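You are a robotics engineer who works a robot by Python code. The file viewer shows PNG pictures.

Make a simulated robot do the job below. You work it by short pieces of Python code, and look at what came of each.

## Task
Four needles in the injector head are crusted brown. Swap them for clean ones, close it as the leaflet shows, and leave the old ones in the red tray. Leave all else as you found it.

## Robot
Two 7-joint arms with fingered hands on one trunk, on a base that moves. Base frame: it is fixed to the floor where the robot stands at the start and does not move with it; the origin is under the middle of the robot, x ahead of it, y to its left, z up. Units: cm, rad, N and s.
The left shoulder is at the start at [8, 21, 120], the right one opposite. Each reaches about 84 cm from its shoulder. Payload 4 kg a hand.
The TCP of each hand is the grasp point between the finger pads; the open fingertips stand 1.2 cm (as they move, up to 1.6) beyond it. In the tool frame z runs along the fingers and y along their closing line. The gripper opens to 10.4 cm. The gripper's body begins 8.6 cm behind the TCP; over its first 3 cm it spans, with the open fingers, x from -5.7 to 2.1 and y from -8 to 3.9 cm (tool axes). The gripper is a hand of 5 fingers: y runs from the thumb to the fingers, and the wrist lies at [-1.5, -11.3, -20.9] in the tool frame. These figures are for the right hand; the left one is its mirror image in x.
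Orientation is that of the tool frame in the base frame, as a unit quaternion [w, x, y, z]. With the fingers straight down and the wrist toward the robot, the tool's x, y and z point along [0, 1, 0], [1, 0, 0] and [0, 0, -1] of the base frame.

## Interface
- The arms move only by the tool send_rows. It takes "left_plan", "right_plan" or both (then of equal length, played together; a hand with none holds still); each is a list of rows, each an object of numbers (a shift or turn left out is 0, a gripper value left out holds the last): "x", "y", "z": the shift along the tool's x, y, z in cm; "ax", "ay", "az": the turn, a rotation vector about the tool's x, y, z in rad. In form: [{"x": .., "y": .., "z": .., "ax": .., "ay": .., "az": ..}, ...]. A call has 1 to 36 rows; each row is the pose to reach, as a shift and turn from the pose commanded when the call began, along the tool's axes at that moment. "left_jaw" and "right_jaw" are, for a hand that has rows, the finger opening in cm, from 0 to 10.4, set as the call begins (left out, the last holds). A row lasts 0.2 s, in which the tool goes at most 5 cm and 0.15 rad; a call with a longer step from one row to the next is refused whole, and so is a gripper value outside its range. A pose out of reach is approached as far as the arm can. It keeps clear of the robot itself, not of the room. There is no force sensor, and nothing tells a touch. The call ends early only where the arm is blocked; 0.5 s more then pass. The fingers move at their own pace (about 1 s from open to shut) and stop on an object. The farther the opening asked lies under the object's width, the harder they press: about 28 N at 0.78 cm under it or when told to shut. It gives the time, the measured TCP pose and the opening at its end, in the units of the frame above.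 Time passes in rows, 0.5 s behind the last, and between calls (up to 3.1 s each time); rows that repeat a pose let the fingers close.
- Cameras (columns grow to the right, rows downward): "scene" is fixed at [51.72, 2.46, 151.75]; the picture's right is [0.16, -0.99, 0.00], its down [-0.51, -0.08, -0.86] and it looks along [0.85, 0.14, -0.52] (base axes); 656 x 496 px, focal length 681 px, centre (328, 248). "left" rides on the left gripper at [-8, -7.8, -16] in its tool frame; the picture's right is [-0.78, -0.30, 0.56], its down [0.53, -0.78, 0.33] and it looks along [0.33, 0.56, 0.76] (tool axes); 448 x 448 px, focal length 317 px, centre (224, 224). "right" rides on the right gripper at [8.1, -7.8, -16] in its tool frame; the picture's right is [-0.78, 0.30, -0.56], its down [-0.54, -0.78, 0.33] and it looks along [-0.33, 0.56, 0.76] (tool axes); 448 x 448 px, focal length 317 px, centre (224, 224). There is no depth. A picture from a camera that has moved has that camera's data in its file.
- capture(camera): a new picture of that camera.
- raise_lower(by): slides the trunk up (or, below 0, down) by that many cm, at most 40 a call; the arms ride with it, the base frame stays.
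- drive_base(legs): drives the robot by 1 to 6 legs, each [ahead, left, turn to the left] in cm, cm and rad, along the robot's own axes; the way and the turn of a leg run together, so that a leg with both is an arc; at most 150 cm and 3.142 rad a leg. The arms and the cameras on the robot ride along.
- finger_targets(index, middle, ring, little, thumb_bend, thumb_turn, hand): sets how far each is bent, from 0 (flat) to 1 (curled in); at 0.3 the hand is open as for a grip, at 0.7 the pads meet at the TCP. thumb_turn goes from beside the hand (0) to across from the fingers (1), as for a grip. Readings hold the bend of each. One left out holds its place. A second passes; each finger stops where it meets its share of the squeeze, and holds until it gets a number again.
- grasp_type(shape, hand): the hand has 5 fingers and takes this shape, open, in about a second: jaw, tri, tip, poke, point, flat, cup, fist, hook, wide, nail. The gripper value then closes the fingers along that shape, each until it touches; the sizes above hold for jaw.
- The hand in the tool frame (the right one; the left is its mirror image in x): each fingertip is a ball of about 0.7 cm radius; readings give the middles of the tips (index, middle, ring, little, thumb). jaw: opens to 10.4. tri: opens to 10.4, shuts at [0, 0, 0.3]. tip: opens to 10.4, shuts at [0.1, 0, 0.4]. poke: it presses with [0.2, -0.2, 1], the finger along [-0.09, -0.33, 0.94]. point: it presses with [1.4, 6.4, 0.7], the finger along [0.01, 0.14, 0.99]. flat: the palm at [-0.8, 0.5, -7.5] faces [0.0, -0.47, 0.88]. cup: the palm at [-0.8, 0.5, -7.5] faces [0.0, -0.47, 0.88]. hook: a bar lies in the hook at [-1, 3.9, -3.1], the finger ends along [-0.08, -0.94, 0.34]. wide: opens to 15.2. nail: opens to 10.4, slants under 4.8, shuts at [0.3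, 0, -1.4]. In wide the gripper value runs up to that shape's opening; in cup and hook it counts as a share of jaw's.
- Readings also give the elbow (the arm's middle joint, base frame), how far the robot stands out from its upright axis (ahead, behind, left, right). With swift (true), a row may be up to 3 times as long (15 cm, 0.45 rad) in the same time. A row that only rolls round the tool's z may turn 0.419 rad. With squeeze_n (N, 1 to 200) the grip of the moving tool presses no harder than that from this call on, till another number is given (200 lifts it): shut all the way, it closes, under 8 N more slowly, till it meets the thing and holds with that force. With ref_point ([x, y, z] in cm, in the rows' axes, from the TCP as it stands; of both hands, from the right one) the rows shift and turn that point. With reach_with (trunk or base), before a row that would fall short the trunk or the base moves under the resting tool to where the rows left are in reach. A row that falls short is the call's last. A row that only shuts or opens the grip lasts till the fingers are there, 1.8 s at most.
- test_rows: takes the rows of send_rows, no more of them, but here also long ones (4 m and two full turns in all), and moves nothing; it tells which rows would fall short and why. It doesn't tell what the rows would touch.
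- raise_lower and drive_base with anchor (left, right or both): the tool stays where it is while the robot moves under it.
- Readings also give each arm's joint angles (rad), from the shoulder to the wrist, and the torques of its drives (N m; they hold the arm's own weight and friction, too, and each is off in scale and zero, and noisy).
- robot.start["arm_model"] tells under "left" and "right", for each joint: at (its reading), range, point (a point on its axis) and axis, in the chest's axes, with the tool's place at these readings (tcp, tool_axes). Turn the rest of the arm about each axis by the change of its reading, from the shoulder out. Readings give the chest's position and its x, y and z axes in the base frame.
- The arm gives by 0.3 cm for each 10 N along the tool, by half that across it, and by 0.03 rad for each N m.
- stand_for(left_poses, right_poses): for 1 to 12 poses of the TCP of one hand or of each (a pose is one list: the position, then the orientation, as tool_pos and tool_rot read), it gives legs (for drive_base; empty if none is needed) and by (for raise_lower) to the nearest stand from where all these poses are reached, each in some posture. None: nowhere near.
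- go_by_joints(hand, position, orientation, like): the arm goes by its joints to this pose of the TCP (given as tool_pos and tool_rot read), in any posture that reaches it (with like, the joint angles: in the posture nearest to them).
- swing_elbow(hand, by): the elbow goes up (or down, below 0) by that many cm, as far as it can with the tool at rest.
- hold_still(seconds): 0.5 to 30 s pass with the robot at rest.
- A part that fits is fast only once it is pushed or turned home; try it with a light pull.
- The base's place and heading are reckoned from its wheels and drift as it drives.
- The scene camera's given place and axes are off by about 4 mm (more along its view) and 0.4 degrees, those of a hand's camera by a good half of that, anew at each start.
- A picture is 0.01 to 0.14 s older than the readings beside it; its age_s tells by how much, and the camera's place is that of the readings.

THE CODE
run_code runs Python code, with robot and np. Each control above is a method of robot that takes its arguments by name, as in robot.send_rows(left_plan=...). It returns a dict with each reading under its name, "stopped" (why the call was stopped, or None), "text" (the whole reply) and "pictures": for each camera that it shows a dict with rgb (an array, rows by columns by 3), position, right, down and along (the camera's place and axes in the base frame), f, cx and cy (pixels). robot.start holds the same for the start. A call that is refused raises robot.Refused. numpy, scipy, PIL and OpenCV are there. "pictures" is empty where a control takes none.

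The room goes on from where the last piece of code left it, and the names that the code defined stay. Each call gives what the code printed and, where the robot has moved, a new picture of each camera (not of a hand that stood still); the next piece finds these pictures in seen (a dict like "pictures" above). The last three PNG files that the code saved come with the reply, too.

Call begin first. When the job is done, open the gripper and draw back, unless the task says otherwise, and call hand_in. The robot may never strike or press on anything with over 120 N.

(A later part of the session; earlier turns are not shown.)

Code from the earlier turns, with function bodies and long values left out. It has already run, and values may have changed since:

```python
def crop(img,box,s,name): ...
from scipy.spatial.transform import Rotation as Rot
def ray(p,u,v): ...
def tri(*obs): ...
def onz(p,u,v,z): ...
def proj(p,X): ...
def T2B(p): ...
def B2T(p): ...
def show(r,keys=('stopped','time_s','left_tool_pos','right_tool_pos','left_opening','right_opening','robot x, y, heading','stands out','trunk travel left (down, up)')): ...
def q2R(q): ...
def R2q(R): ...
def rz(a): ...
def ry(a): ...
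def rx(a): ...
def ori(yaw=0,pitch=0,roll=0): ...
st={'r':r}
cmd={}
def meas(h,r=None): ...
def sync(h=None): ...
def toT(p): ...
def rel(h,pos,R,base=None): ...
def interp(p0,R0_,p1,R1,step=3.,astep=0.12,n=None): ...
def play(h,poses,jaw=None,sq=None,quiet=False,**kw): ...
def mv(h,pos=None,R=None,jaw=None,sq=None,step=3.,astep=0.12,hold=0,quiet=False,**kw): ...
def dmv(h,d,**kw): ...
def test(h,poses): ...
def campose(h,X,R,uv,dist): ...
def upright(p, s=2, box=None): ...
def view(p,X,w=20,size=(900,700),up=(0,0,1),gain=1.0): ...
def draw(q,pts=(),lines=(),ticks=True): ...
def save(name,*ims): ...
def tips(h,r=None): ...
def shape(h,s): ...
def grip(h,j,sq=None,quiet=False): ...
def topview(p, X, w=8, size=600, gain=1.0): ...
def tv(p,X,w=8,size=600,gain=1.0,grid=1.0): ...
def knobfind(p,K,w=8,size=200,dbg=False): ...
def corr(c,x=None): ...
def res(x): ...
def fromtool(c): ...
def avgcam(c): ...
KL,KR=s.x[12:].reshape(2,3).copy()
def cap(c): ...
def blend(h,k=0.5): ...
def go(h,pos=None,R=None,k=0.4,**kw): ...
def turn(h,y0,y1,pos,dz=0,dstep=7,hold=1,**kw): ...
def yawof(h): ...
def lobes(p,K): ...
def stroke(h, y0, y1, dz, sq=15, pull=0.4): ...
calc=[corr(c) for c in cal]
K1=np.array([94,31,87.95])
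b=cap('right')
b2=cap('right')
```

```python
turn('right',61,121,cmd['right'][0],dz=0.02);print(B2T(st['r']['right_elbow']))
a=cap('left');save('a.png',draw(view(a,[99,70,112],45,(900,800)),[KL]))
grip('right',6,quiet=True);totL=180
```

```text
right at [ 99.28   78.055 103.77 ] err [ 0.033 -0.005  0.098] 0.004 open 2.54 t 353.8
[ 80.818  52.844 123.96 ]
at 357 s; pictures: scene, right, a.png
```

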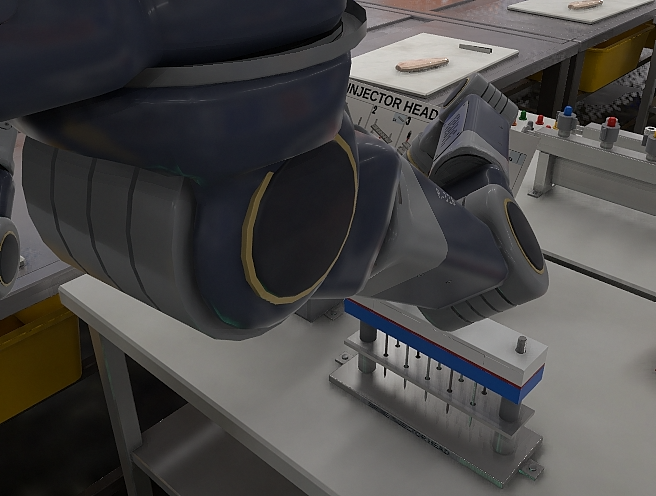

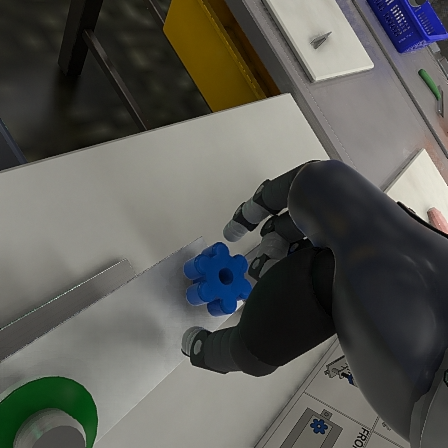

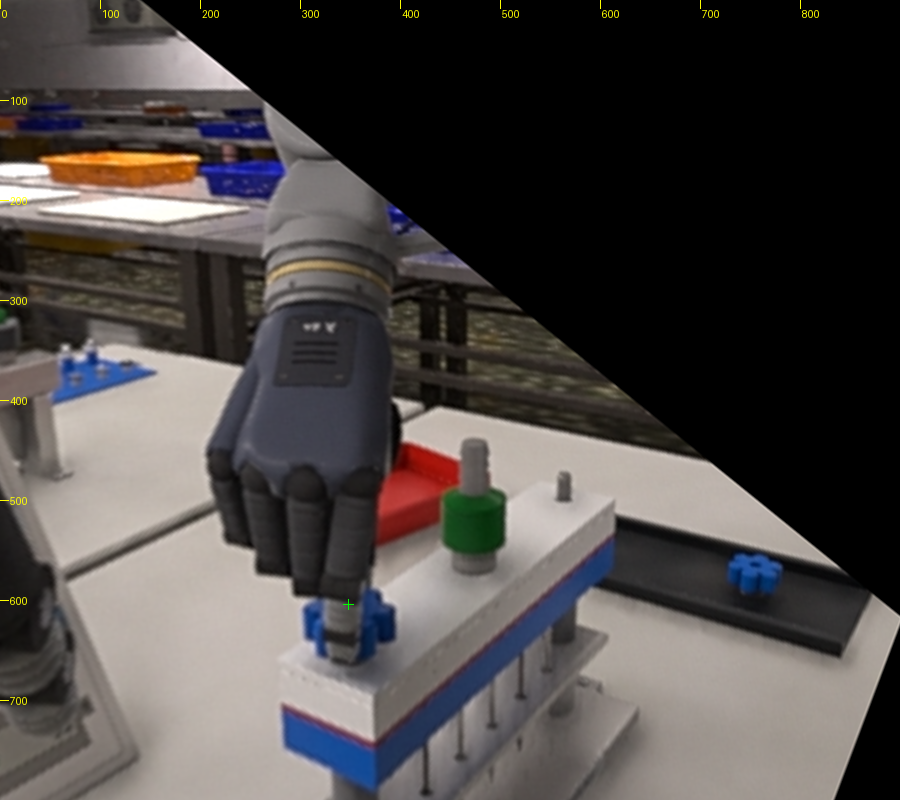

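```python
mv('right',[KL[0]-0.02,KL[1],103.55],quiet=True)
free=False
for i in range(9):
    pull=0.4 if totL>=900 else 0
    e=stroke('right',-59,121,0.075,pull=pull);totL+=180
    if pull and e>-0.15: print('free?',totL);free=True;break
    if pull: dmv('right',[0,0,-pull],quiet=True)
    grip('right',6,quiet=True)
b=cap('right');a=cap('left')
save('a.png',tv(b,KL+[0,0,.8],8,600),draw(view(a,KL,12,(600,600)),[KL]));print(totL)
```

```text
start err [-0.047 -0.061 -0.01 ] 0.1
 open 3.15 3.09 after turn [-0.049 -0.111  0.205] -0.1 after pull [-0.049 -0.111  0.205] z 103.625
 start err [ 0.073 -0.041  0.175] -0.3
 open 2.8 2.65 after turn [-0.006  0.111  0.22 ] 0.1 after pull [-0.006  0.111  0.22 ] z 103.7
 start err [-0.182 -0.092  0.1  ] -0.1
 open 3.34 2.91 after turn [-0.074 -0.056  0.195] 0.1 after pull [-0.074 -0.056  0.195] z 103.775
 start err [-0.094 -0.045  0.185] -0.2
 open 3.02 2.9 after turn [ 0.076 -0.063  0.09 ] 0.1 after pull [ 0.076 -0.063  0.09 ] z 103.85000000000001
 start err [-0.062 -0.216  0.17 ] 0.1
 open 3.02 2.99 after turn [0.08  0.109 0.065] -0.1 after pull [ 0.094  0.106 -0.285] z 104.32500000000002
 start err [-0.041 -0.105  0.045] -0.2
 open 3.04 2.92 after turn [-0.097  0.086  0.18 ] 0.3 after pull [ 0.125 -0.029 -0.25 ] z 104.40000000000002
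 start err [-0.08  -0.047  0.15 ] 0.1
 open 3.02 2.73 after turn [-0.028  0.072  0.235] 0.3 after pull [-0.022  0.064 -0.125] z 104.47500000000002
free? 1440
1440
at 473 s; pictures: scene, right, a.png
```

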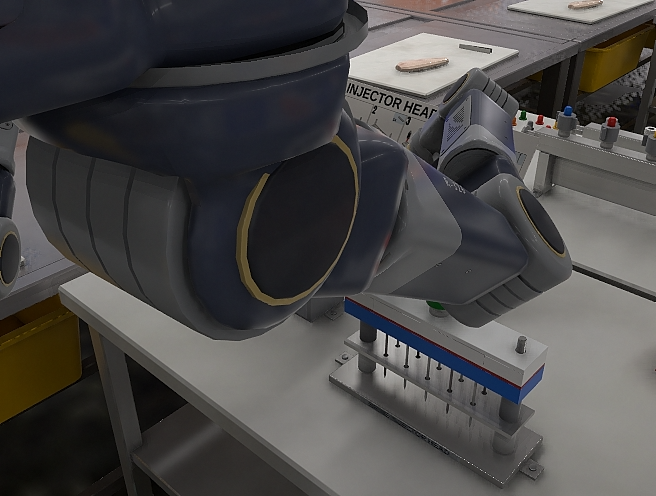

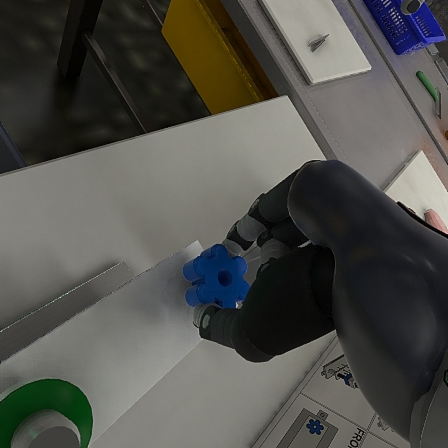

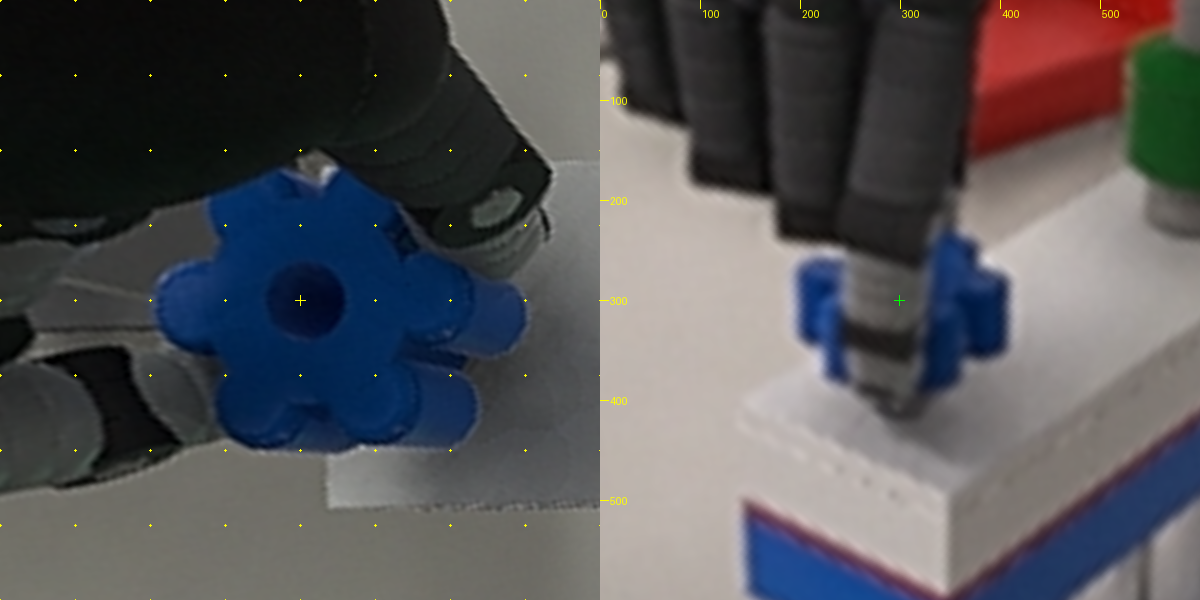

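```python
dmv('right',[0,0,-0.4],quiet=True);grip('right',6,quiet=True)
e=stroke('right',-59,121,0.075);totL+=180
dmv('right',[0,0,0.4],hold=1)
```

```text
start err [-0.182 -0.056  0.235] 0.2
 open 3.27 2.9 after turn [-0.047  0.047  0.17 ] -0.1 after pull [-0.125  0.019  0.06 ] z 104.55000000000003
right at [ 99.158  78.021 105.04 ] err [-0.044 -0.047  0.09 ] 0.006 open 2.9 t 493.4
at 494 s; pictures: scene, right
```

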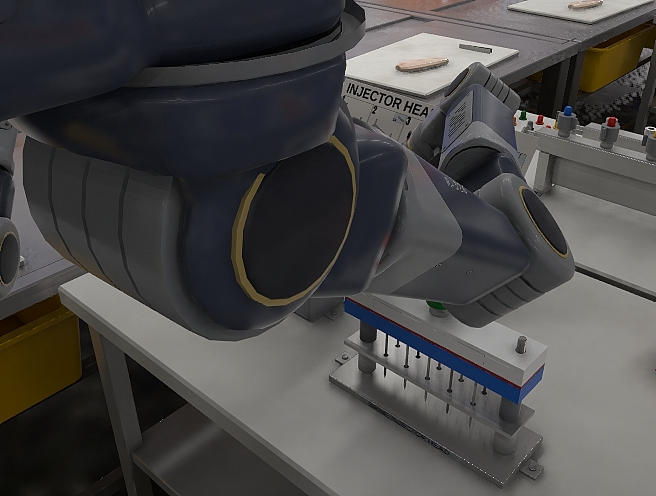

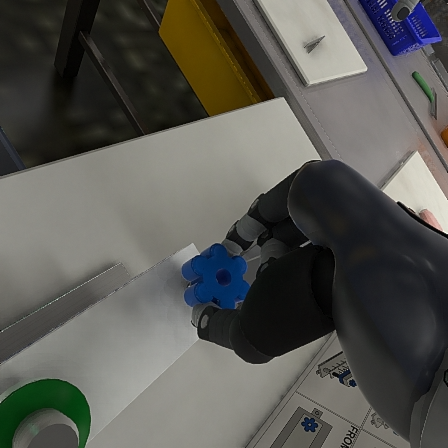

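```python
dmv('right',[0,0,2],step=0.7);dmv('right',[0,0,8],step=2)
turn('right',121,1,cmd['right'][0]);blend('right',0.5)
go('right',[97,38,115],ori(1));go('right',[103,31,93],ori(1))
go('right',[103,31,88.0],ori(1),step=1.5)
for z in (87.6,87.4,87.2): mv('right',[103,31,z],hold=1)
```

```text
right at [ 99.266  78.058 107.09 ] err [ 0.064 -0.01   0.14 ] 0.005 open 2.95 t 496.7
right at [ 99.094  77.99  115.11 ] err [-0.107 -0.078  0.16 ] 0.003 open 2.95 t 498.2
right at [ 99.128  77.977 115.06 ] err [-0.074 -0.092  0.11 ] 0.003 open 2.95 t 502.5
right at [ 97.05   37.742 115.1  ] err [ 0.05  -0.258  0.1  ] 0.004 open 2.95 t 506.0
right at [103.031  30.728  92.95 ] err [ 0.031 -0.272 -0.05 ] 0.005 open 2.83 t 508.4
right at [102.984  31.082  88.04 ] err [-0.016  0.082  0.04 ] 0.005 open 3.01 t 510.8
right at [103.178  31.189  87.57 ] err [ 0.178  0.189 -0.03 ] 0.003 open 3.01 t 511.6
right at [103.025  31.146  87.5  ] err [0.025 0.146 0.1  ] 0.003 open 3.01 t 512.8
right at [103.039  31.144  87.35 ] err [0.039 0.144 0.15 ] 0.003 open 3.11 t 513.7
at 514 s; pictures: scene, right
```

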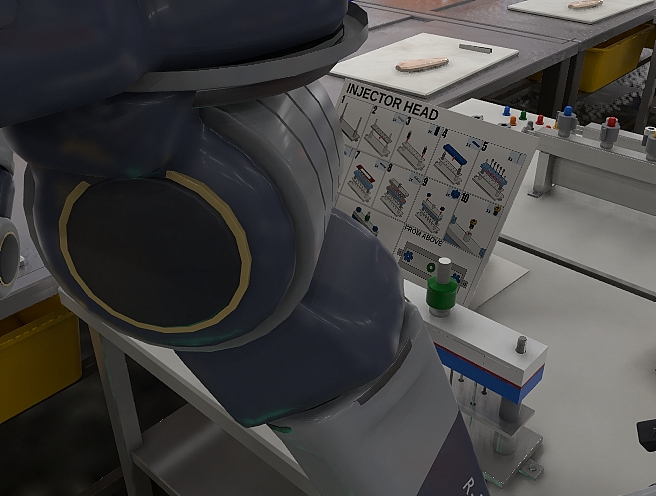

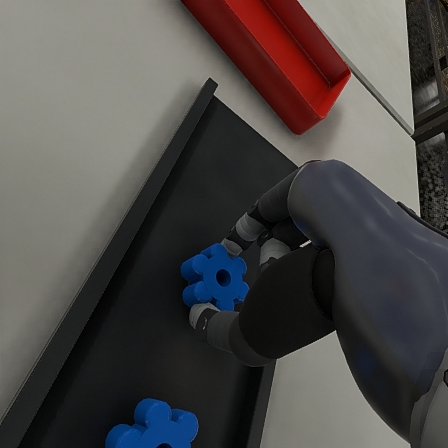

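```python
mv('right',[103,31,87.3],quiet=True);grip('right',6);dmv('right',[0,0,6],step=1.5)
b=cap('right');K2=np.array([103,31,87.95]);print(knobfind(b,K2))
go('right',[96,40,112],ori(0))
shape('right','tri');shape('left','tri')
C=(KL+KR)/2;AX=(KL-KR);AX[2]=0;AX/=np.linalg.norm(AX);NX=np.array([AX[1],-AX[0],0]);HY=np.degrees(np.arctan2(NX[1],NX[0]));print(C,AX,HY)
def H(u,v,z): return np.array([C[0],C[1],0])+u*NX+v*AX+[0,0,z]
GR=ori(HY,0,10);GL=ori(HY,0,-10)
def test2(pl,pr):
    r=robot.test_rows(left_plan=[rel('left',p,R) for p,R in pl],right_plan=[rel('right',p,R) for p,R in pr]);return r['text']
way=[(0,108),(0,100.7),(0,106),(-12,106),(-12,86.6)]
print(test2([(H(u,10.3,z),GL) for u,z in way],[(H(u,-10.3,z),GR) for u,z in way]))
```

```text
right at [103.231  31.056  87.33 ] err [0.231 0.056 0.03 ] 0.004 open 6.18 t 518.5
right at [103.029  31.052  93.36 ] err [0.029 0.052 0.06 ] 0.003 open 6.19 t 520.1
(array([102.819,  31.118,  87.95 ]), array([177.132, 294.389]), np.float64(0.4972946452394683))
right at [ 95.794  40.103 111.95 ] err [-0.206  0.103 -0.05 ] 0.003 open 6.19 t 523.3
[ 99.472  67.066 104.155] [-0.023  1.     0.   ] 1.3011622859366578
every row is in reach
left fingertips at the last pose, as now bent (base frame): [[119.6, 11.3, 86.3], [120.5, 12.7, 85.9], [116.7, 18.3, 91.5], [117.4, 19.3, 92.0], [110.6, 18.1, 86.3]]
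right fingertips at the last pose, as now bent (base frame): [[109.7, -4.5, 86.5], [108.9, -6.1, 86.1], [101.9, -4.8, 91.7], [101.1, -5.8, 92.1], [99.4, 1.0, 86.4]]
at 526 s; pictures: scene, right, left
```

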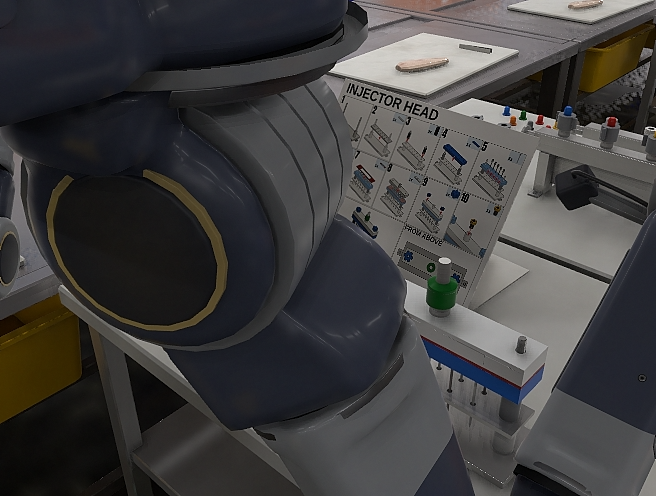

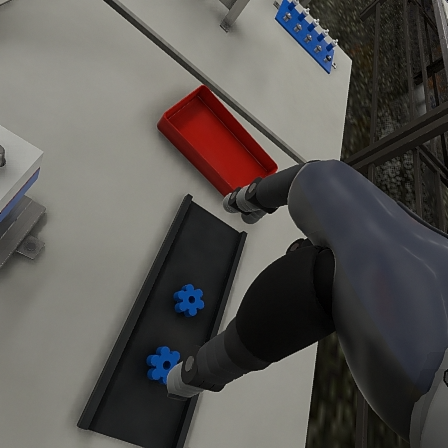

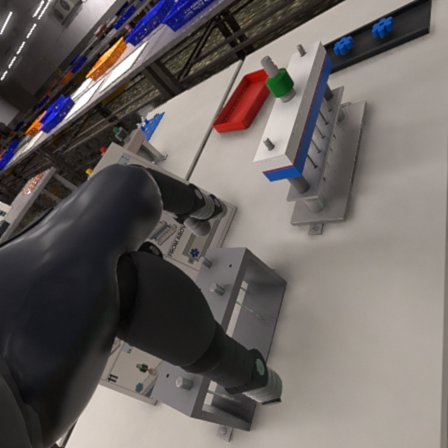

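```python
def mv2(pl,pr,Rl=None,Rr=None,jaw=None,sq=None,step=2.,astep=0.12,hold=0,k=0):
    Rl=cmd['left'][1] if Rl is None else Rl;Rr=cmd['right'][1] if Rr is None else Rr
    n=max(len(interp(*cmd['left'],pl,Rl,step,astep)),len(interp(*cmd['right'],pr,Rr,step,astep)))
    L=interp(*cmd['left'],pl,Rl,n=n);Rr_=interp(*cmd['right'],pr,Rr,n=n);L+=[L[-1]]*hold;Rr_+=[Rr_[-1]]*hold
    assert len(L)<=36
    a=dict(left_plan=[rel('left',*x) for x in L],right_plan=[rel('right',*x) for x in Rr_])
    if jaw is not None:a['left_jaw']=a['right_jaw']=float(jaw)
    if sq is not None:a['squeeze_n']=sq
    r=robot.send_rows(**a);st['r']=r;cmd['left']=L[-1];cmd['right']=Rr_[-1]
    for h in('left','right'):
        p,R=meas(h);print(h,p,'err',p-cmd[h][0],np.degrees(Rot.from_matrix(R@cmd[h][1].T).as_rotvec()).round(1),'open',r[h+'_opening'])
        if k: blend(h,k)
    sh=[l for l in r['text'].split('\n') if 'short' in l or 'block' in l]
    if r['stopped'] or sh: print('STOP',r['stopped'],sh);sync();return False
    return True
mv2(H(0,14,113),H(0,-14,113),GL,GR,jaw=8,step=3,k=0.5)
mv2(H(0,10.3,106),H(0,-10.3,106),GL,GR,k=0.5,hold=1)
mv2(H(0,10.3,106),H(0,-10.3,106),GL,GR,k=0.3,hold=1)
a=cap('left');b=cap('right')
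save('a.png',tv(a,H(0,11,101.55),10,600),tv(b,H(0,-11,101.55),10,600))
```

```text
left [ 99.087  81.11  113.14 ] err [-0.067  0.048  0.14 ] [ 0.1 -0.2  0.3] open 7.91
right [ 99.785  53.08  112.92 ] err [-0.005  0.01  -0.08 ] [0.1 0.1 0.1] open 8.06
left [ 99.357  77.262 106.03 ] err [ 0.119 -0.101  0.03 ] [0.2 0.  0.1] open 7.91
right [ 99.662  56.87  106.02 ] err [-0.044  0.102  0.02 ] [0.1 0.1 0.1] open 8.06
left [ 99.27   77.445 105.89 ] err [ 0.032  0.082 -0.11 ] [-0.  -0.2 -0.4] open 7.91
right [ 99.646  56.715 106.14 ] err [-0.059 -0.053  0.14 ] [0.1 0.1 0.1] open 8.06
at 532 s; pictures: scene, right, left, a.png
```

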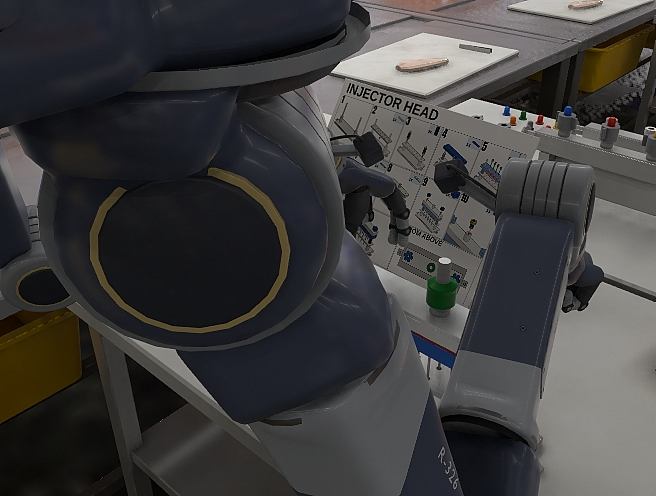

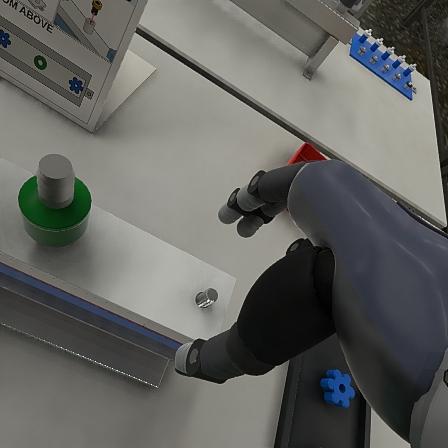

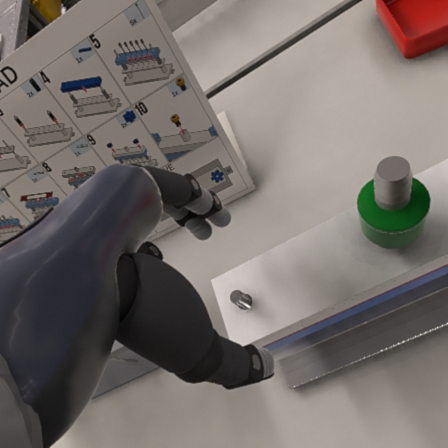

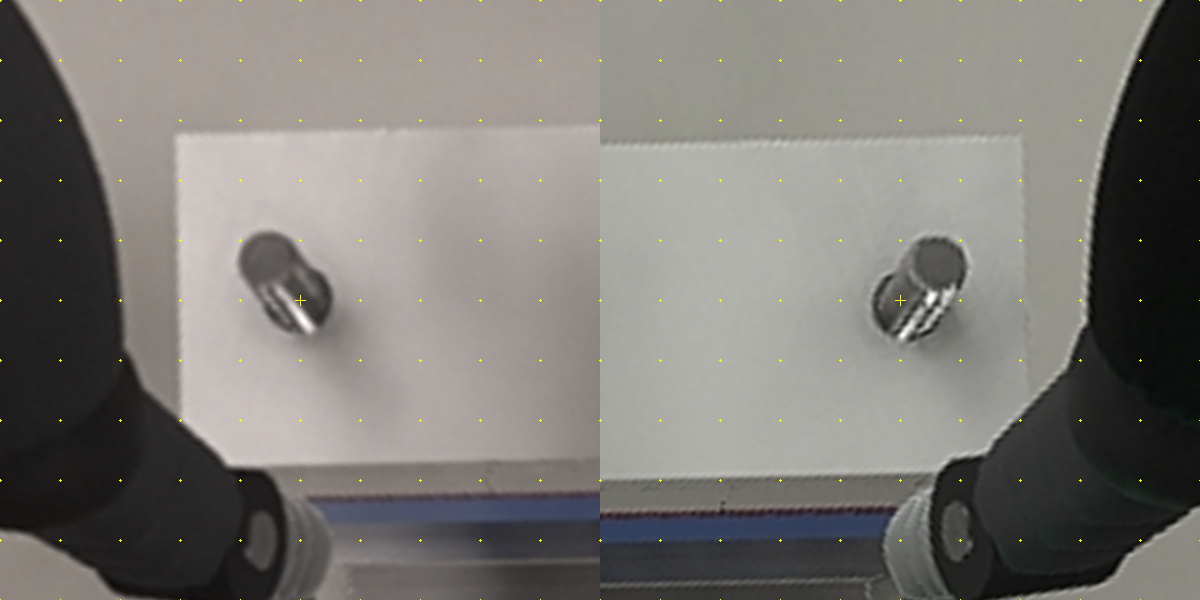

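```python
ZG=100.8
mv2(H(0,10.3,ZG),H(0,-10.3,ZG),GL,GR,step=1.5,hold=1,k=0.2)
mv2(H(0,10.3,ZG),H(0,-10.3,ZG),GL,GR,jaw=0,sq=20,hold=6)
print(tips('left'),tips('right'))
a=cap('left');b=cap('right');cov0=(a,b)
mv2(H(0,10.3,ZG+1),H(0,-10.3,ZG+1),step=0.3,hold=1)
a=cap('left');b=cap('right')
save('a.png',draw(view(cov0[0],H(-1,8,100),14,(700,600))),draw(view(cov0[1],H(-1,-8,100),14,(700,600))))
save('b.png',draw(view(a,H(-1,8,100),14,(700,600))),draw(view(b,H(-1,-8,100),14,(700,600))))
```

```text
left [ 99.273  77.315 100.88 ] err [ 0.035 -0.048  0.08 ] [0.1 0.1 0.1] open 7.91
right [ 99.73   56.663 100.81 ] err [ 0.024 -0.106  0.01 ] [0.1 0.1 0.1] open 8.06
left [ 99.174  77.139 100.73 ] err [-0.063 -0.224 -0.07 ] [0.1 0.1 0.1] open 4.71
right [ 99.788  56.666 100.8  ] err [ 0.082 -0.103  0.   ] [0.1 0.1 0.1] open 4.77
[[-0.88  3.28  0.43]
 [ 0.87  3.22  0.4 ]
 [ 2.51 -0.44 -6.52]
 [ 3.73 -0.59 -7.01]
 [ 0.   -3.25  0.25]] [[ 0.9   3.11  0.41]
 [-0.82  3.07  0.4 ]
 [-2.55 -0.48 -6.5 ]
 [-3.72 -0.52 -6.94]
 [-0.05 -3.39  0.32]]
left [ 99.132  77.292 101.82 ] err [-0.106 -0.071  0.02 ] [0.2 0.  0.1] open 4.72
right [ 99.813  56.755 101.73 ] err [ 0.107 -0.014 -0.07 ] [0.1 0.1 0.1] open 4.73
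at 538 s; pictures: scene, right, left, a.png, b.png
```

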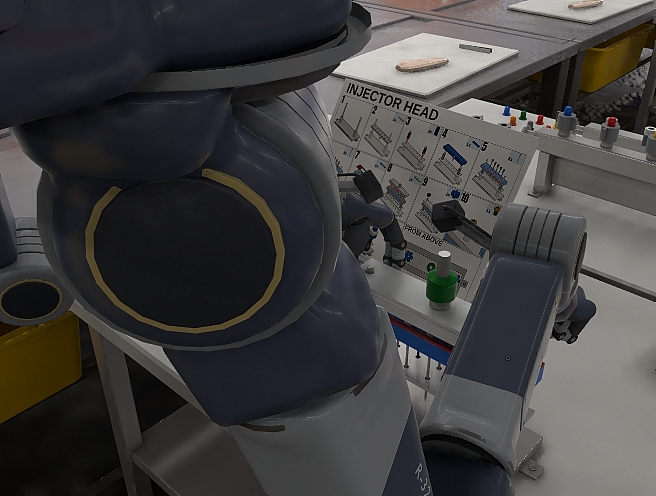

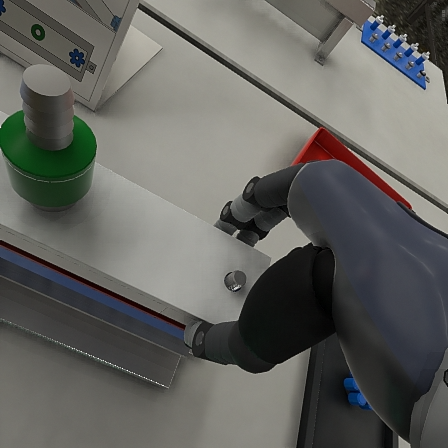

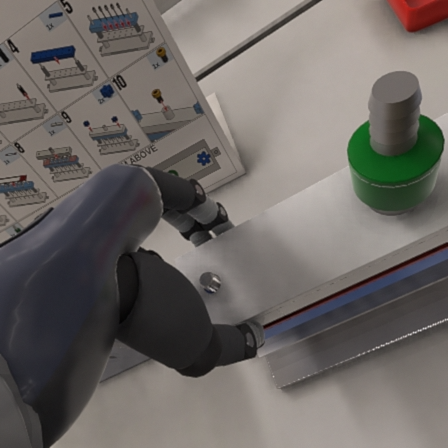

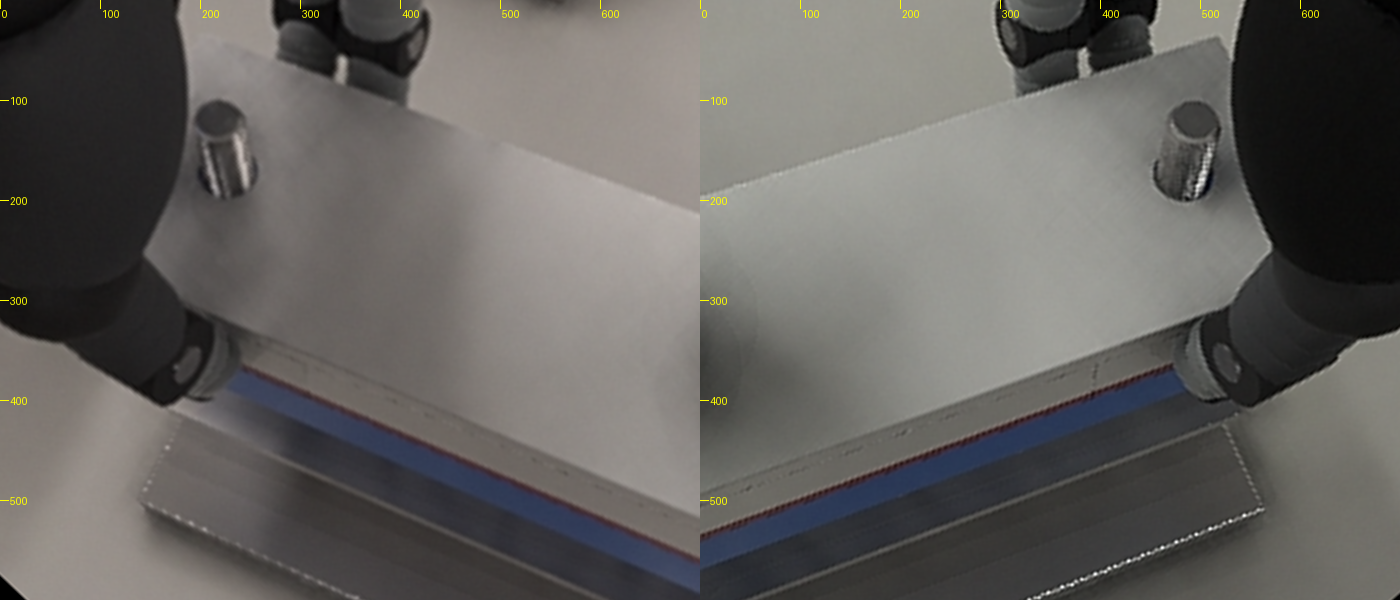

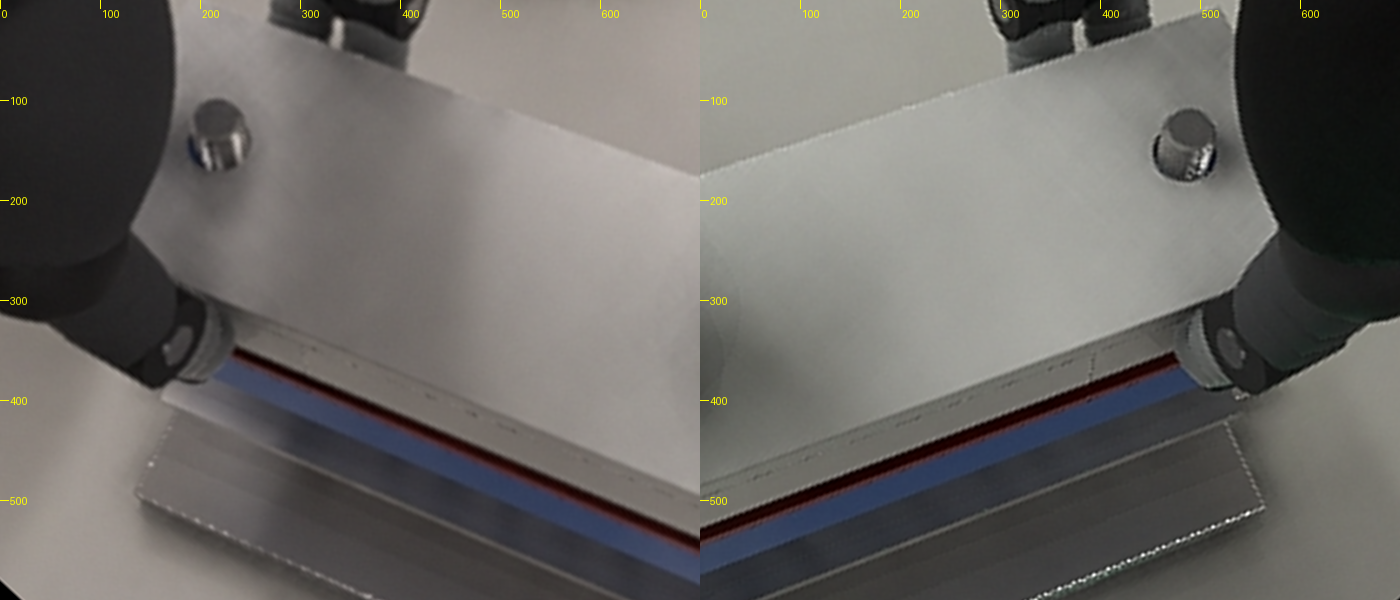

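```python
mv2(H(0,10.3,ZG+3.6),H(0,-10.3,ZG+3.6),step=0.5,hold=1)
cov1=(cap('left'),cap('right'))
mv2(H(0,10.3,ZG+4.8),H(0,-10.3,ZG+4.8),step=0.5,hold=1)
cov2=(cap('left'),cap('right'))
mv2(H(0,10.3,ZG+6.5),H(0,-10.3,ZG+6.5),step=1,hold=0)
mv2(H(-12,10.3,ZG+6.5),H(-12,-10.3,ZG+6.5),step=1.5,hold=1)
a=cap('left');b=cap('right');op0=(a,b)
save('a.png',draw(view(a,H(0,3,99),24,(800,600),gain=1.2)),draw(view(b,H(0,-3,99),24,(800,600),gain=1.2)))
print(B2T(st['r']['left_elbow']),B2T(st['r']['right_elbow']))
```

```text
left [ 99.193  77.309 104.32 ] err [-0.045 -0.054 -0.08 ] [0.2 0.  0.1] open 4.72
right [ 99.876  56.858 104.39 ] err [ 0.17   0.089 -0.01 ] [0.1 0.1 0.1] open 4.71
left [ 99.068  77.333 105.54 ] err [-0.17 -0.03 -0.06] [ 0.  -0.   0.2] open 4.72
right [ 99.768  56.749 105.54 ] err [ 0.063 -0.019 -0.06 ] [0.1 0.1 0.1] open 4.7
left [ 99.14   77.297 107.2  ] err [-0.098 -0.066 -0.1  ] [ 0.1  0.  -0.1] open 4.72
right [ 99.679  56.845 107.31 ] err [-0.027  0.077  0.01 ] [-0.1 -0.  -0.1] open 4.7
left [ 87.434  77.174 107.13 ] err [ 0.193  0.084 -0.17 ] [ 0.1  0.  -0.1] open 4.69
right [ 87.672  56.435 107.36 ] err [-0.037 -0.061  0.06 ] [ 0.  -0.1 -0.2] open 4.7
[ 54.822  94.391 109.85 ] [ 51.67   53.371 110.27 ]
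at 545 s; pictures: scene, right, left, a.png
```

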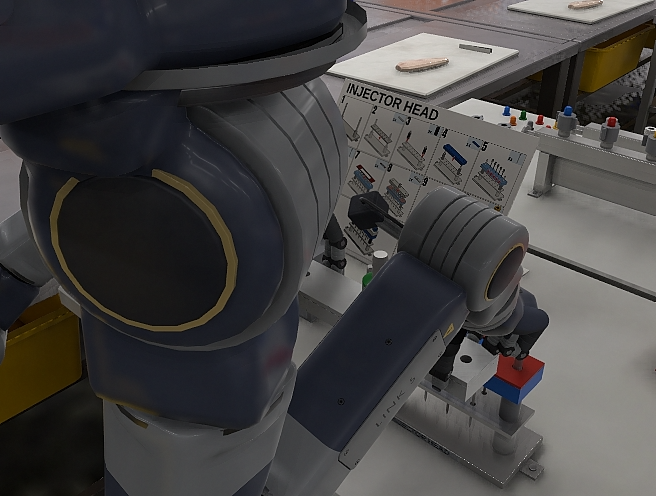

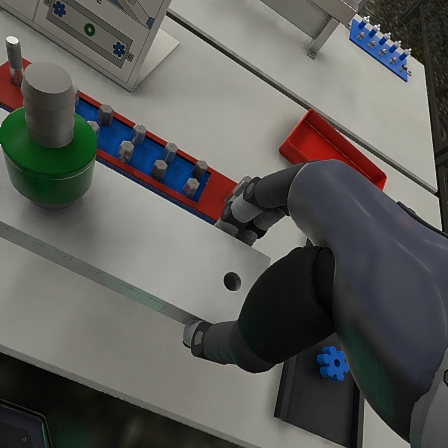

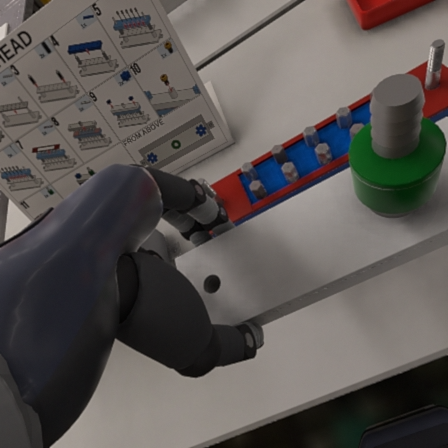

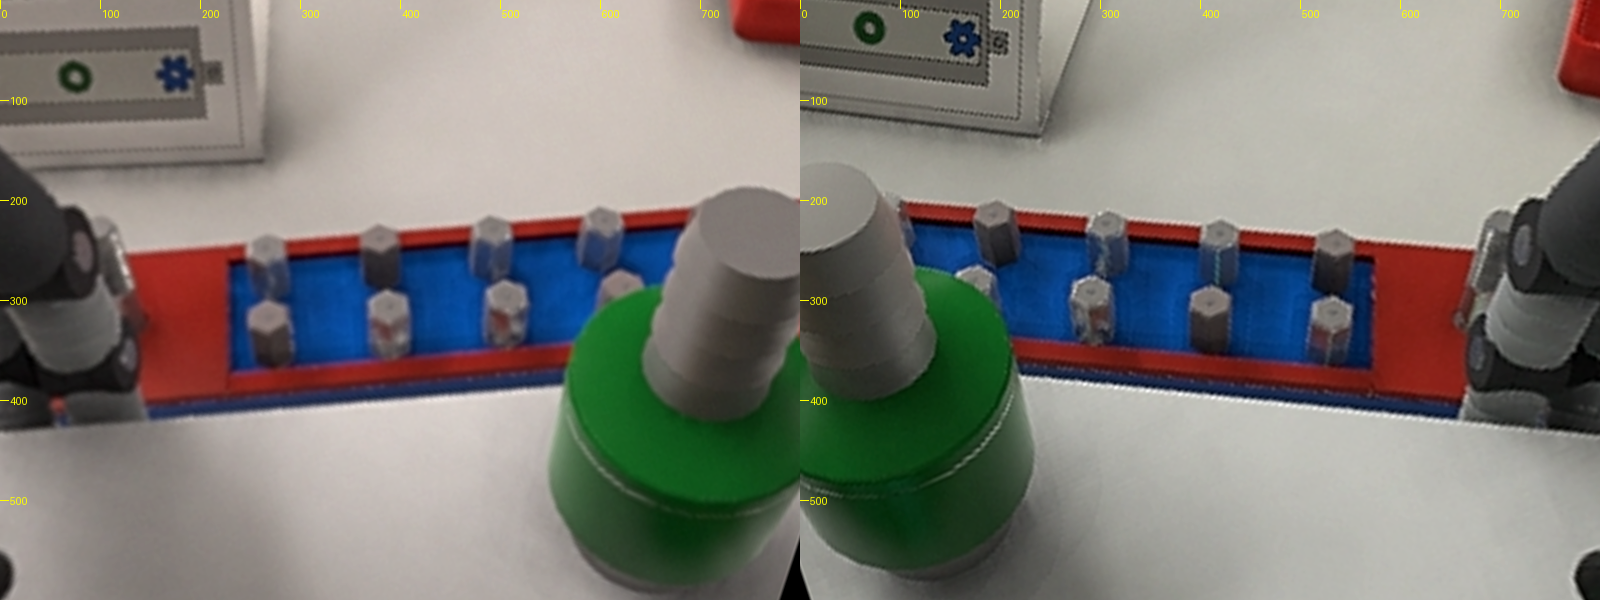

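```python
mv2(H(-12,10.3,88),H(-12,-10.3,88),step=1.5,hold=1)
for z in (87.2,86.9,86.65): mv2(H(-12,10.3,z),H(-12,-10.3,z),step=0.4,hold=1)
```

```text
left [87.126 77.22  87.85 ] err [-0.115  0.129 -0.15 ] [ 0.1  0.  -0.1] open 4.69
right [87.862 56.6   87.96 ] err [ 0.154  0.104 -0.04 ] [ 0.  -0.1 -0. ] open 4.6
left [87.176 77.073 86.98 ] err [-0.065 -0.018 -0.22 ] [ 0.1  0.2 -0. ] open 4.69
right [87.868 56.483 87.26 ] err [ 0.16  -0.012  0.06 ] [ 0.  -0.1 -0. ] open 4.6
left [87.354 77.096 86.84 ] err [ 0.113  0.006 -0.06 ] [0.1 0.2 0.2] open 4.69
right [87.835 56.461 86.95 ] err [ 0.127 -0.035  0.05 ] [-0.1 -0.1 -0.1] open 4.52
left [87.079 77.056 86.48 ] err [-0.161 -0.035 -0.17 ] [ 0.  -0.   0.2] open 4.69
right [87.838 56.475 86.73 ] err [ 0.129 -0.021  0.08 ] [ 0.  -0.1 -0.2] open 4.52
at 552 s; pictures: scene, right, left
```

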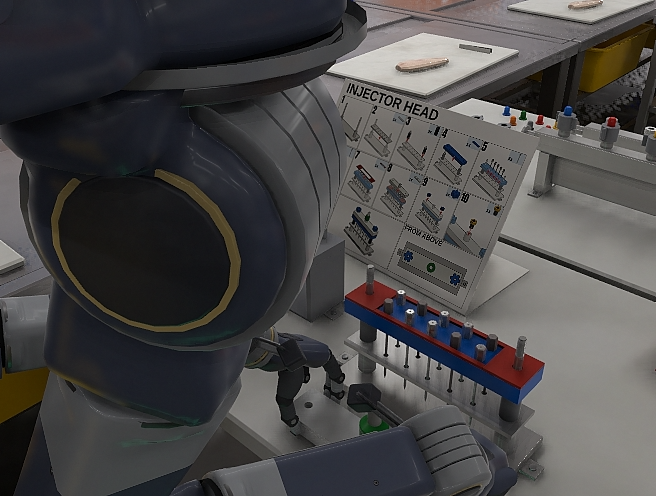

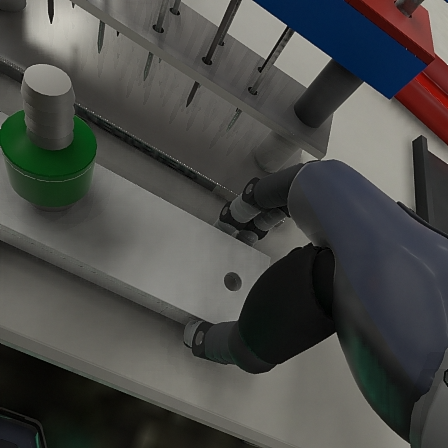

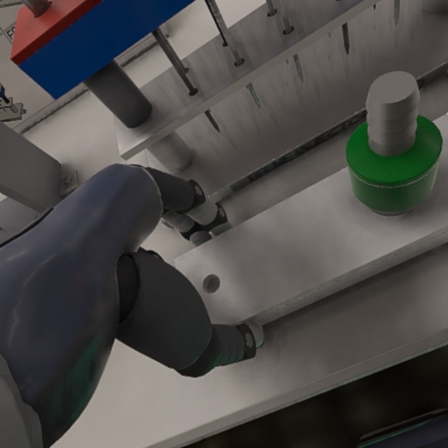

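```python
for z in (86.4,86.15): mv2(H(-12,10.3,z),H(-12,-10.3,z),step=0.4,hold=1)
a=cap('left');b=cap('right');low0=(a,b)
save('a.png',draw(view(a,H(0,4,92),20,(800,600),gain=1.6)),draw(view(b,H(0,-4,92),20,(800,600),gain=1.8)))
```

```text
left [87.079 77.056 86.44 ] err [-0.161 -0.035  0.04 ] [-0.  -0.1  0.2] open 4.69
right [87.819 56.342 86.61 ] err [ 0.111 -0.154  0.21 ] [-0.  -0.2  0.1] open 4.55
left [87.102 76.986 86.61 ] err [-0.139 -0.104  0.46 ] [-0.  -0.4  0.1] open 4.7
right [87.811 56.336 86.57 ] err [ 0.102 -0.16   0.42 ] [ 0.1 -0.4 -0.1] open 4.55
at 553 s; pictures: scene, a.png
```

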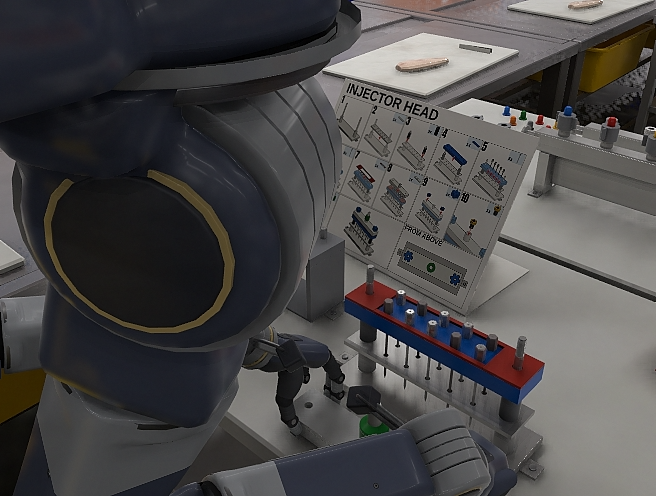

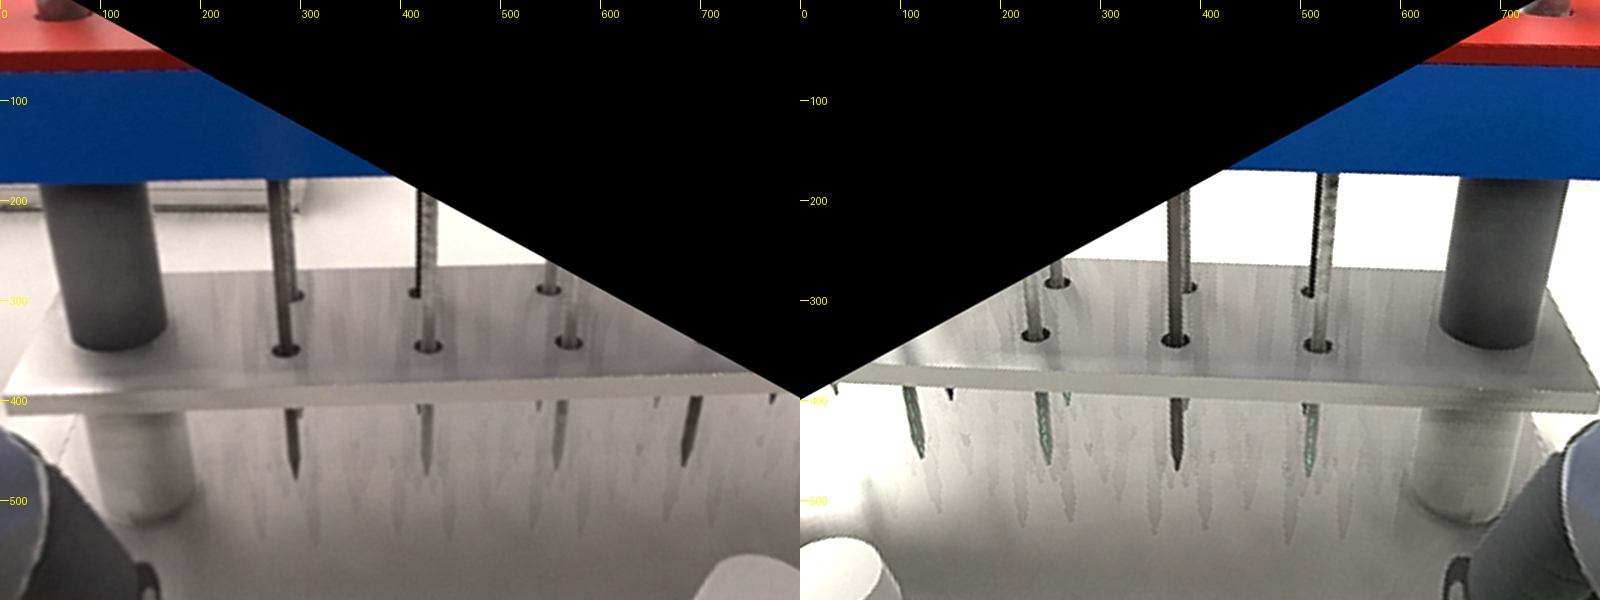

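```python
ZP=86.55
mv2(H(-12,10.3,ZP),H(-12,-10.3,ZP),step=0.4,hold=1)
cov3=(cap('left'),cap('right'))
mv2(H(-12,10.3,ZP),H(-12,-10.3,ZP),jaw=7.3,hold=4)
mv2(H(-12.5,10.3,ZP+5),H(-12.5,-10.3,ZP+5),step=1.5)
cov4=(cap('left'),cap('right'))
mv2(H(-13,11,106),H(-13,-11,106),step=2.5)
mv2(H(-5,11,108),H(-5,-11,108),step=2.5,hold=1,k=0.4)
a=cap('left');b=cap('right');op1=(a,b)
qa=view(a,H(0,0,100),26,(1300,600),gain=1.1);qb=view(b,H(0,0,100),26,(1300,600),gain=1.2)
save('a.png',draw(qa));save('b.png',draw(qb))
```

```text
left [87.108 76.978 86.64 ] err [-0.133 -0.112  0.09 ] [0.1 0.2 0.2] open 4.7
right [87.803 56.33  86.61 ] err [ 0.094 -0.165  0.06 ] [-0.   0.1 -0. ] open 4.54
left [87.211 76.915 86.57 ] err [-0.03  -0.176  0.02 ] [0.1 0.1 0.1] open 7.41
right [87.763 56.497 86.54 ] err [ 0.054  0.001 -0.01 ] [-0.   0.1 -0. ] open 7.35
left [86.645 76.859 91.46 ] err [-0.096 -0.22  -0.09 ] [0.1 0.2 0.2] open 7.41
right [87.311 56.505 91.52 ] err [ 0.102  0.021 -0.03 ] [-0.   0.1 -0.2] open 7.35
left [ 86.349  77.709 105.82 ] err [ 0.124 -0.059 -0.18 ] [0.1 0.1 0.1] open 7.41
right [ 86.911  55.74  105.92 ] err [ 0.186 -0.033 -0.08 ] [-0.1 -0.1 -0.1] open 7.35
left [ 94.175  77.841 107.72 ] err [-0.048 -0.108 -0.28 ] [0.1 0.1 0.1] open 7.41
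right [ 94.855  56.001 108.   ] err [0.132 0.046 0.   ] [-0.  -0.2 -0. ] open 7.35
at 560 s; pictures: scene, right, left, a.png, b.png
```

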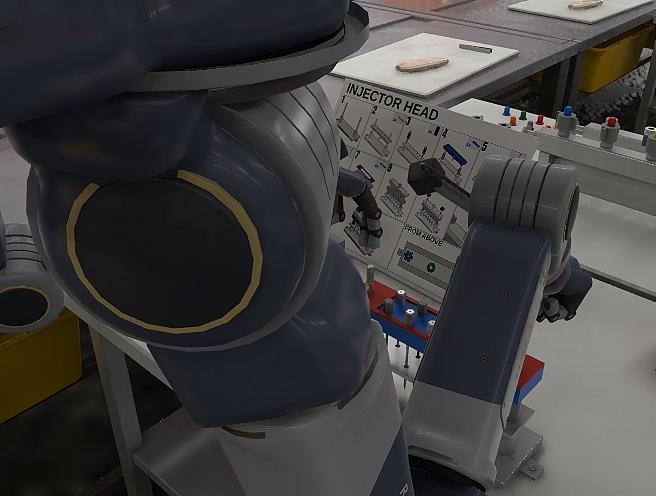

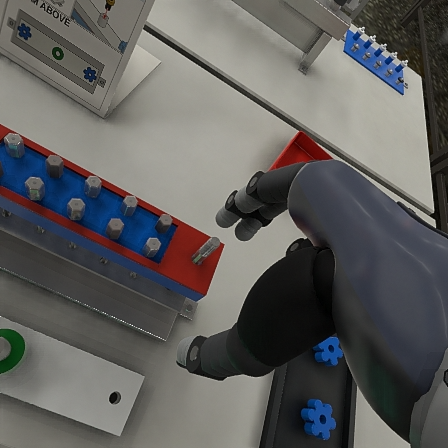

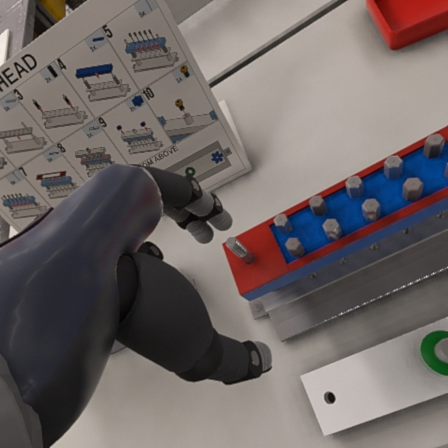

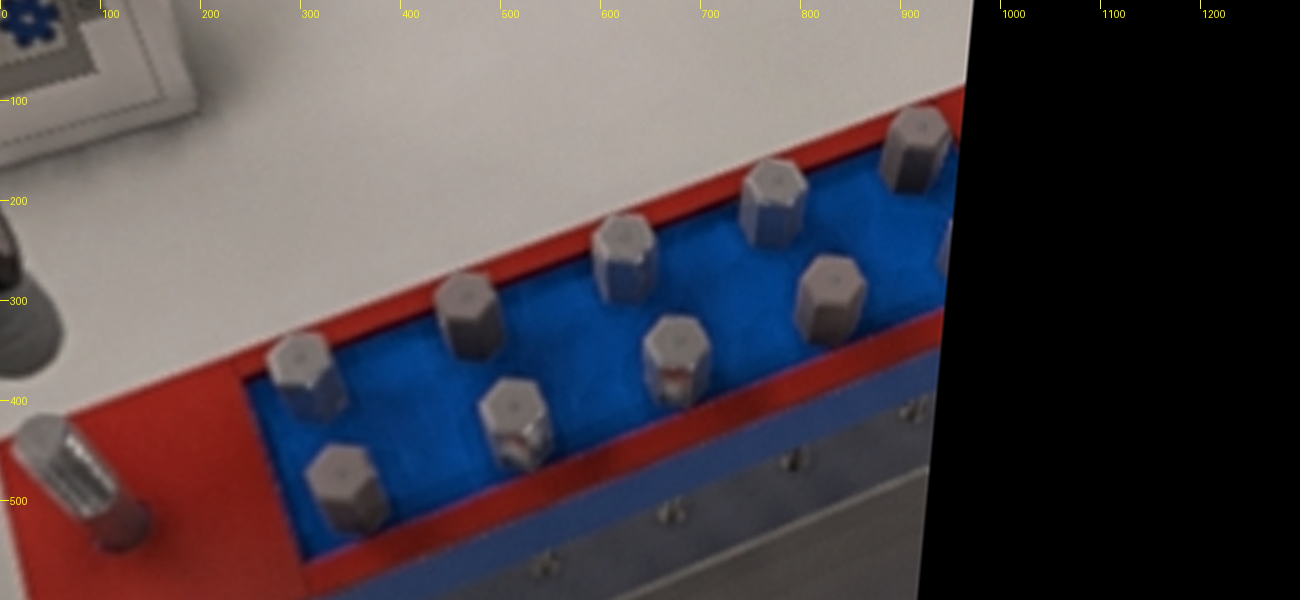

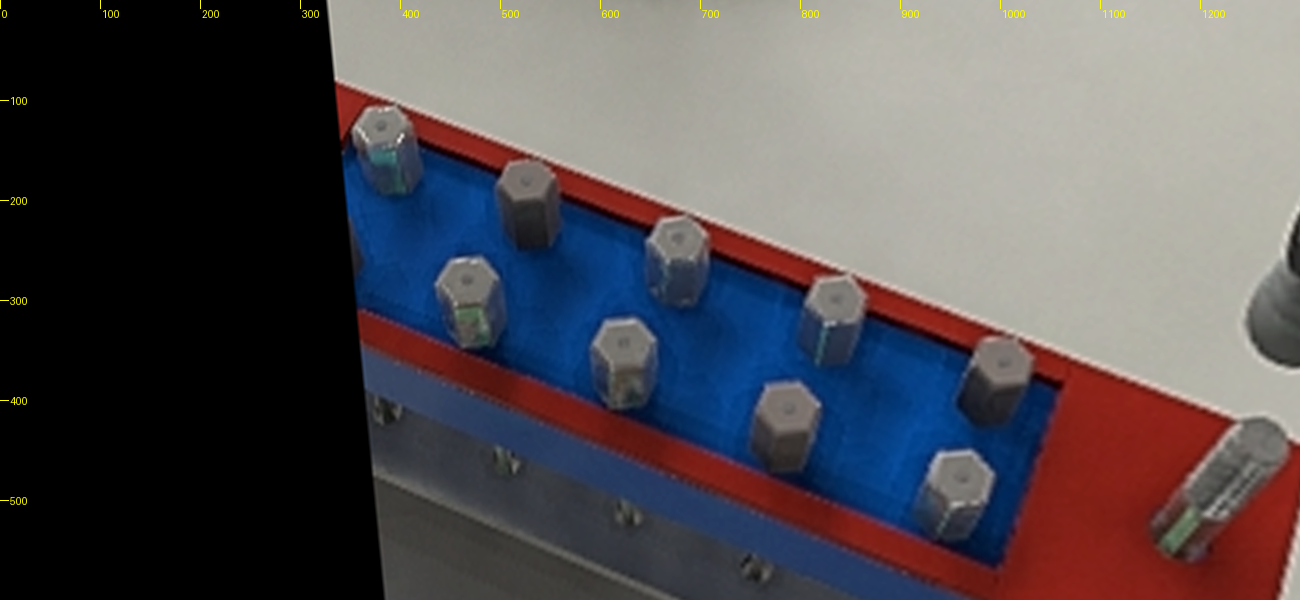

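```python
def toH(X): d=np.array(X)-C;return np.array([d@NX,d@AX,X[2]])
N={'B1':((300,358),(381,126)),'B2':((466,296),(526,181)),'B3':((624,236),(678,238)),'B4':((777,180),(836,298)),'B5':((922,127),(1004,363)),
'F2':((514,406),(467,280)),'F3':((677,341),(624,343)),'F4':((834,279),(789,408))}
for k,(l,r_) in N.items():
    x,e=tri((qa,*l),(qb,*r_));print(k,toH(x),e)
print('F1',toH(onz(qa,341,473,100.5)),'F5',toH(onz(qb,962,477,100.5)),'studL',toH(onz(qa,43,437,103.35)),'studR',toH(onz(qb,1261,440,103.35)))
q1=view(low0[0],H(0,4,92),20,(800,600));q2=view(low0[1],H(0,-4,92),20,(800,600))
for l,r_ in [((557,470),(247,464)),((684,466),(377,471)),((568,343),(235,335))]:
    x,e=tri((q1,*l),(q2,*r_));print(toH(x),e)
# rack views
RC=np.array([107,104,98.])
save('a.png',tv(calc[17],[107,100,97.5],16,600,grid=2),tv(calc[13],[107,104,97.5],26,600,grid=2))
```

```text
B1 [  1.264   6.758 100.55 ] [0.01, 0.01]
B2 [  1.298   3.376 100.476] [0.01, 0.01]
B3 [  1.337  -0.025 100.424] [0.01, 0.01]
B4 [  1.275  -3.429 100.491] [0.0, 0.0]
B5 [  1.296  -6.868 100.393] [0.0, 0.0]
F2 [ -1.303   3.381 100.472] [0.01, 0.01]
F3 [ -1.26   -0.019 100.373] [0.02, 0.02]
F4 [ -1.258  -3.445 100.375] [0.01, 0.01]
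F1 [ -1.285   6.775 100.5  ] F5 [ -1.346  -6.858 100.5  ] studL [ -0.04   10.924 103.35 ] studR [ -0.092 -11.02  103.35 ]
[-1.393 -0.053 87.595] [0.06, 0.06]
[-1.319 -3.481 87.501] [0.06, 0.06]
[-1.199 -0.036 91.453] [0.08, 0.08]
at 560 s; pictures: a.png
```

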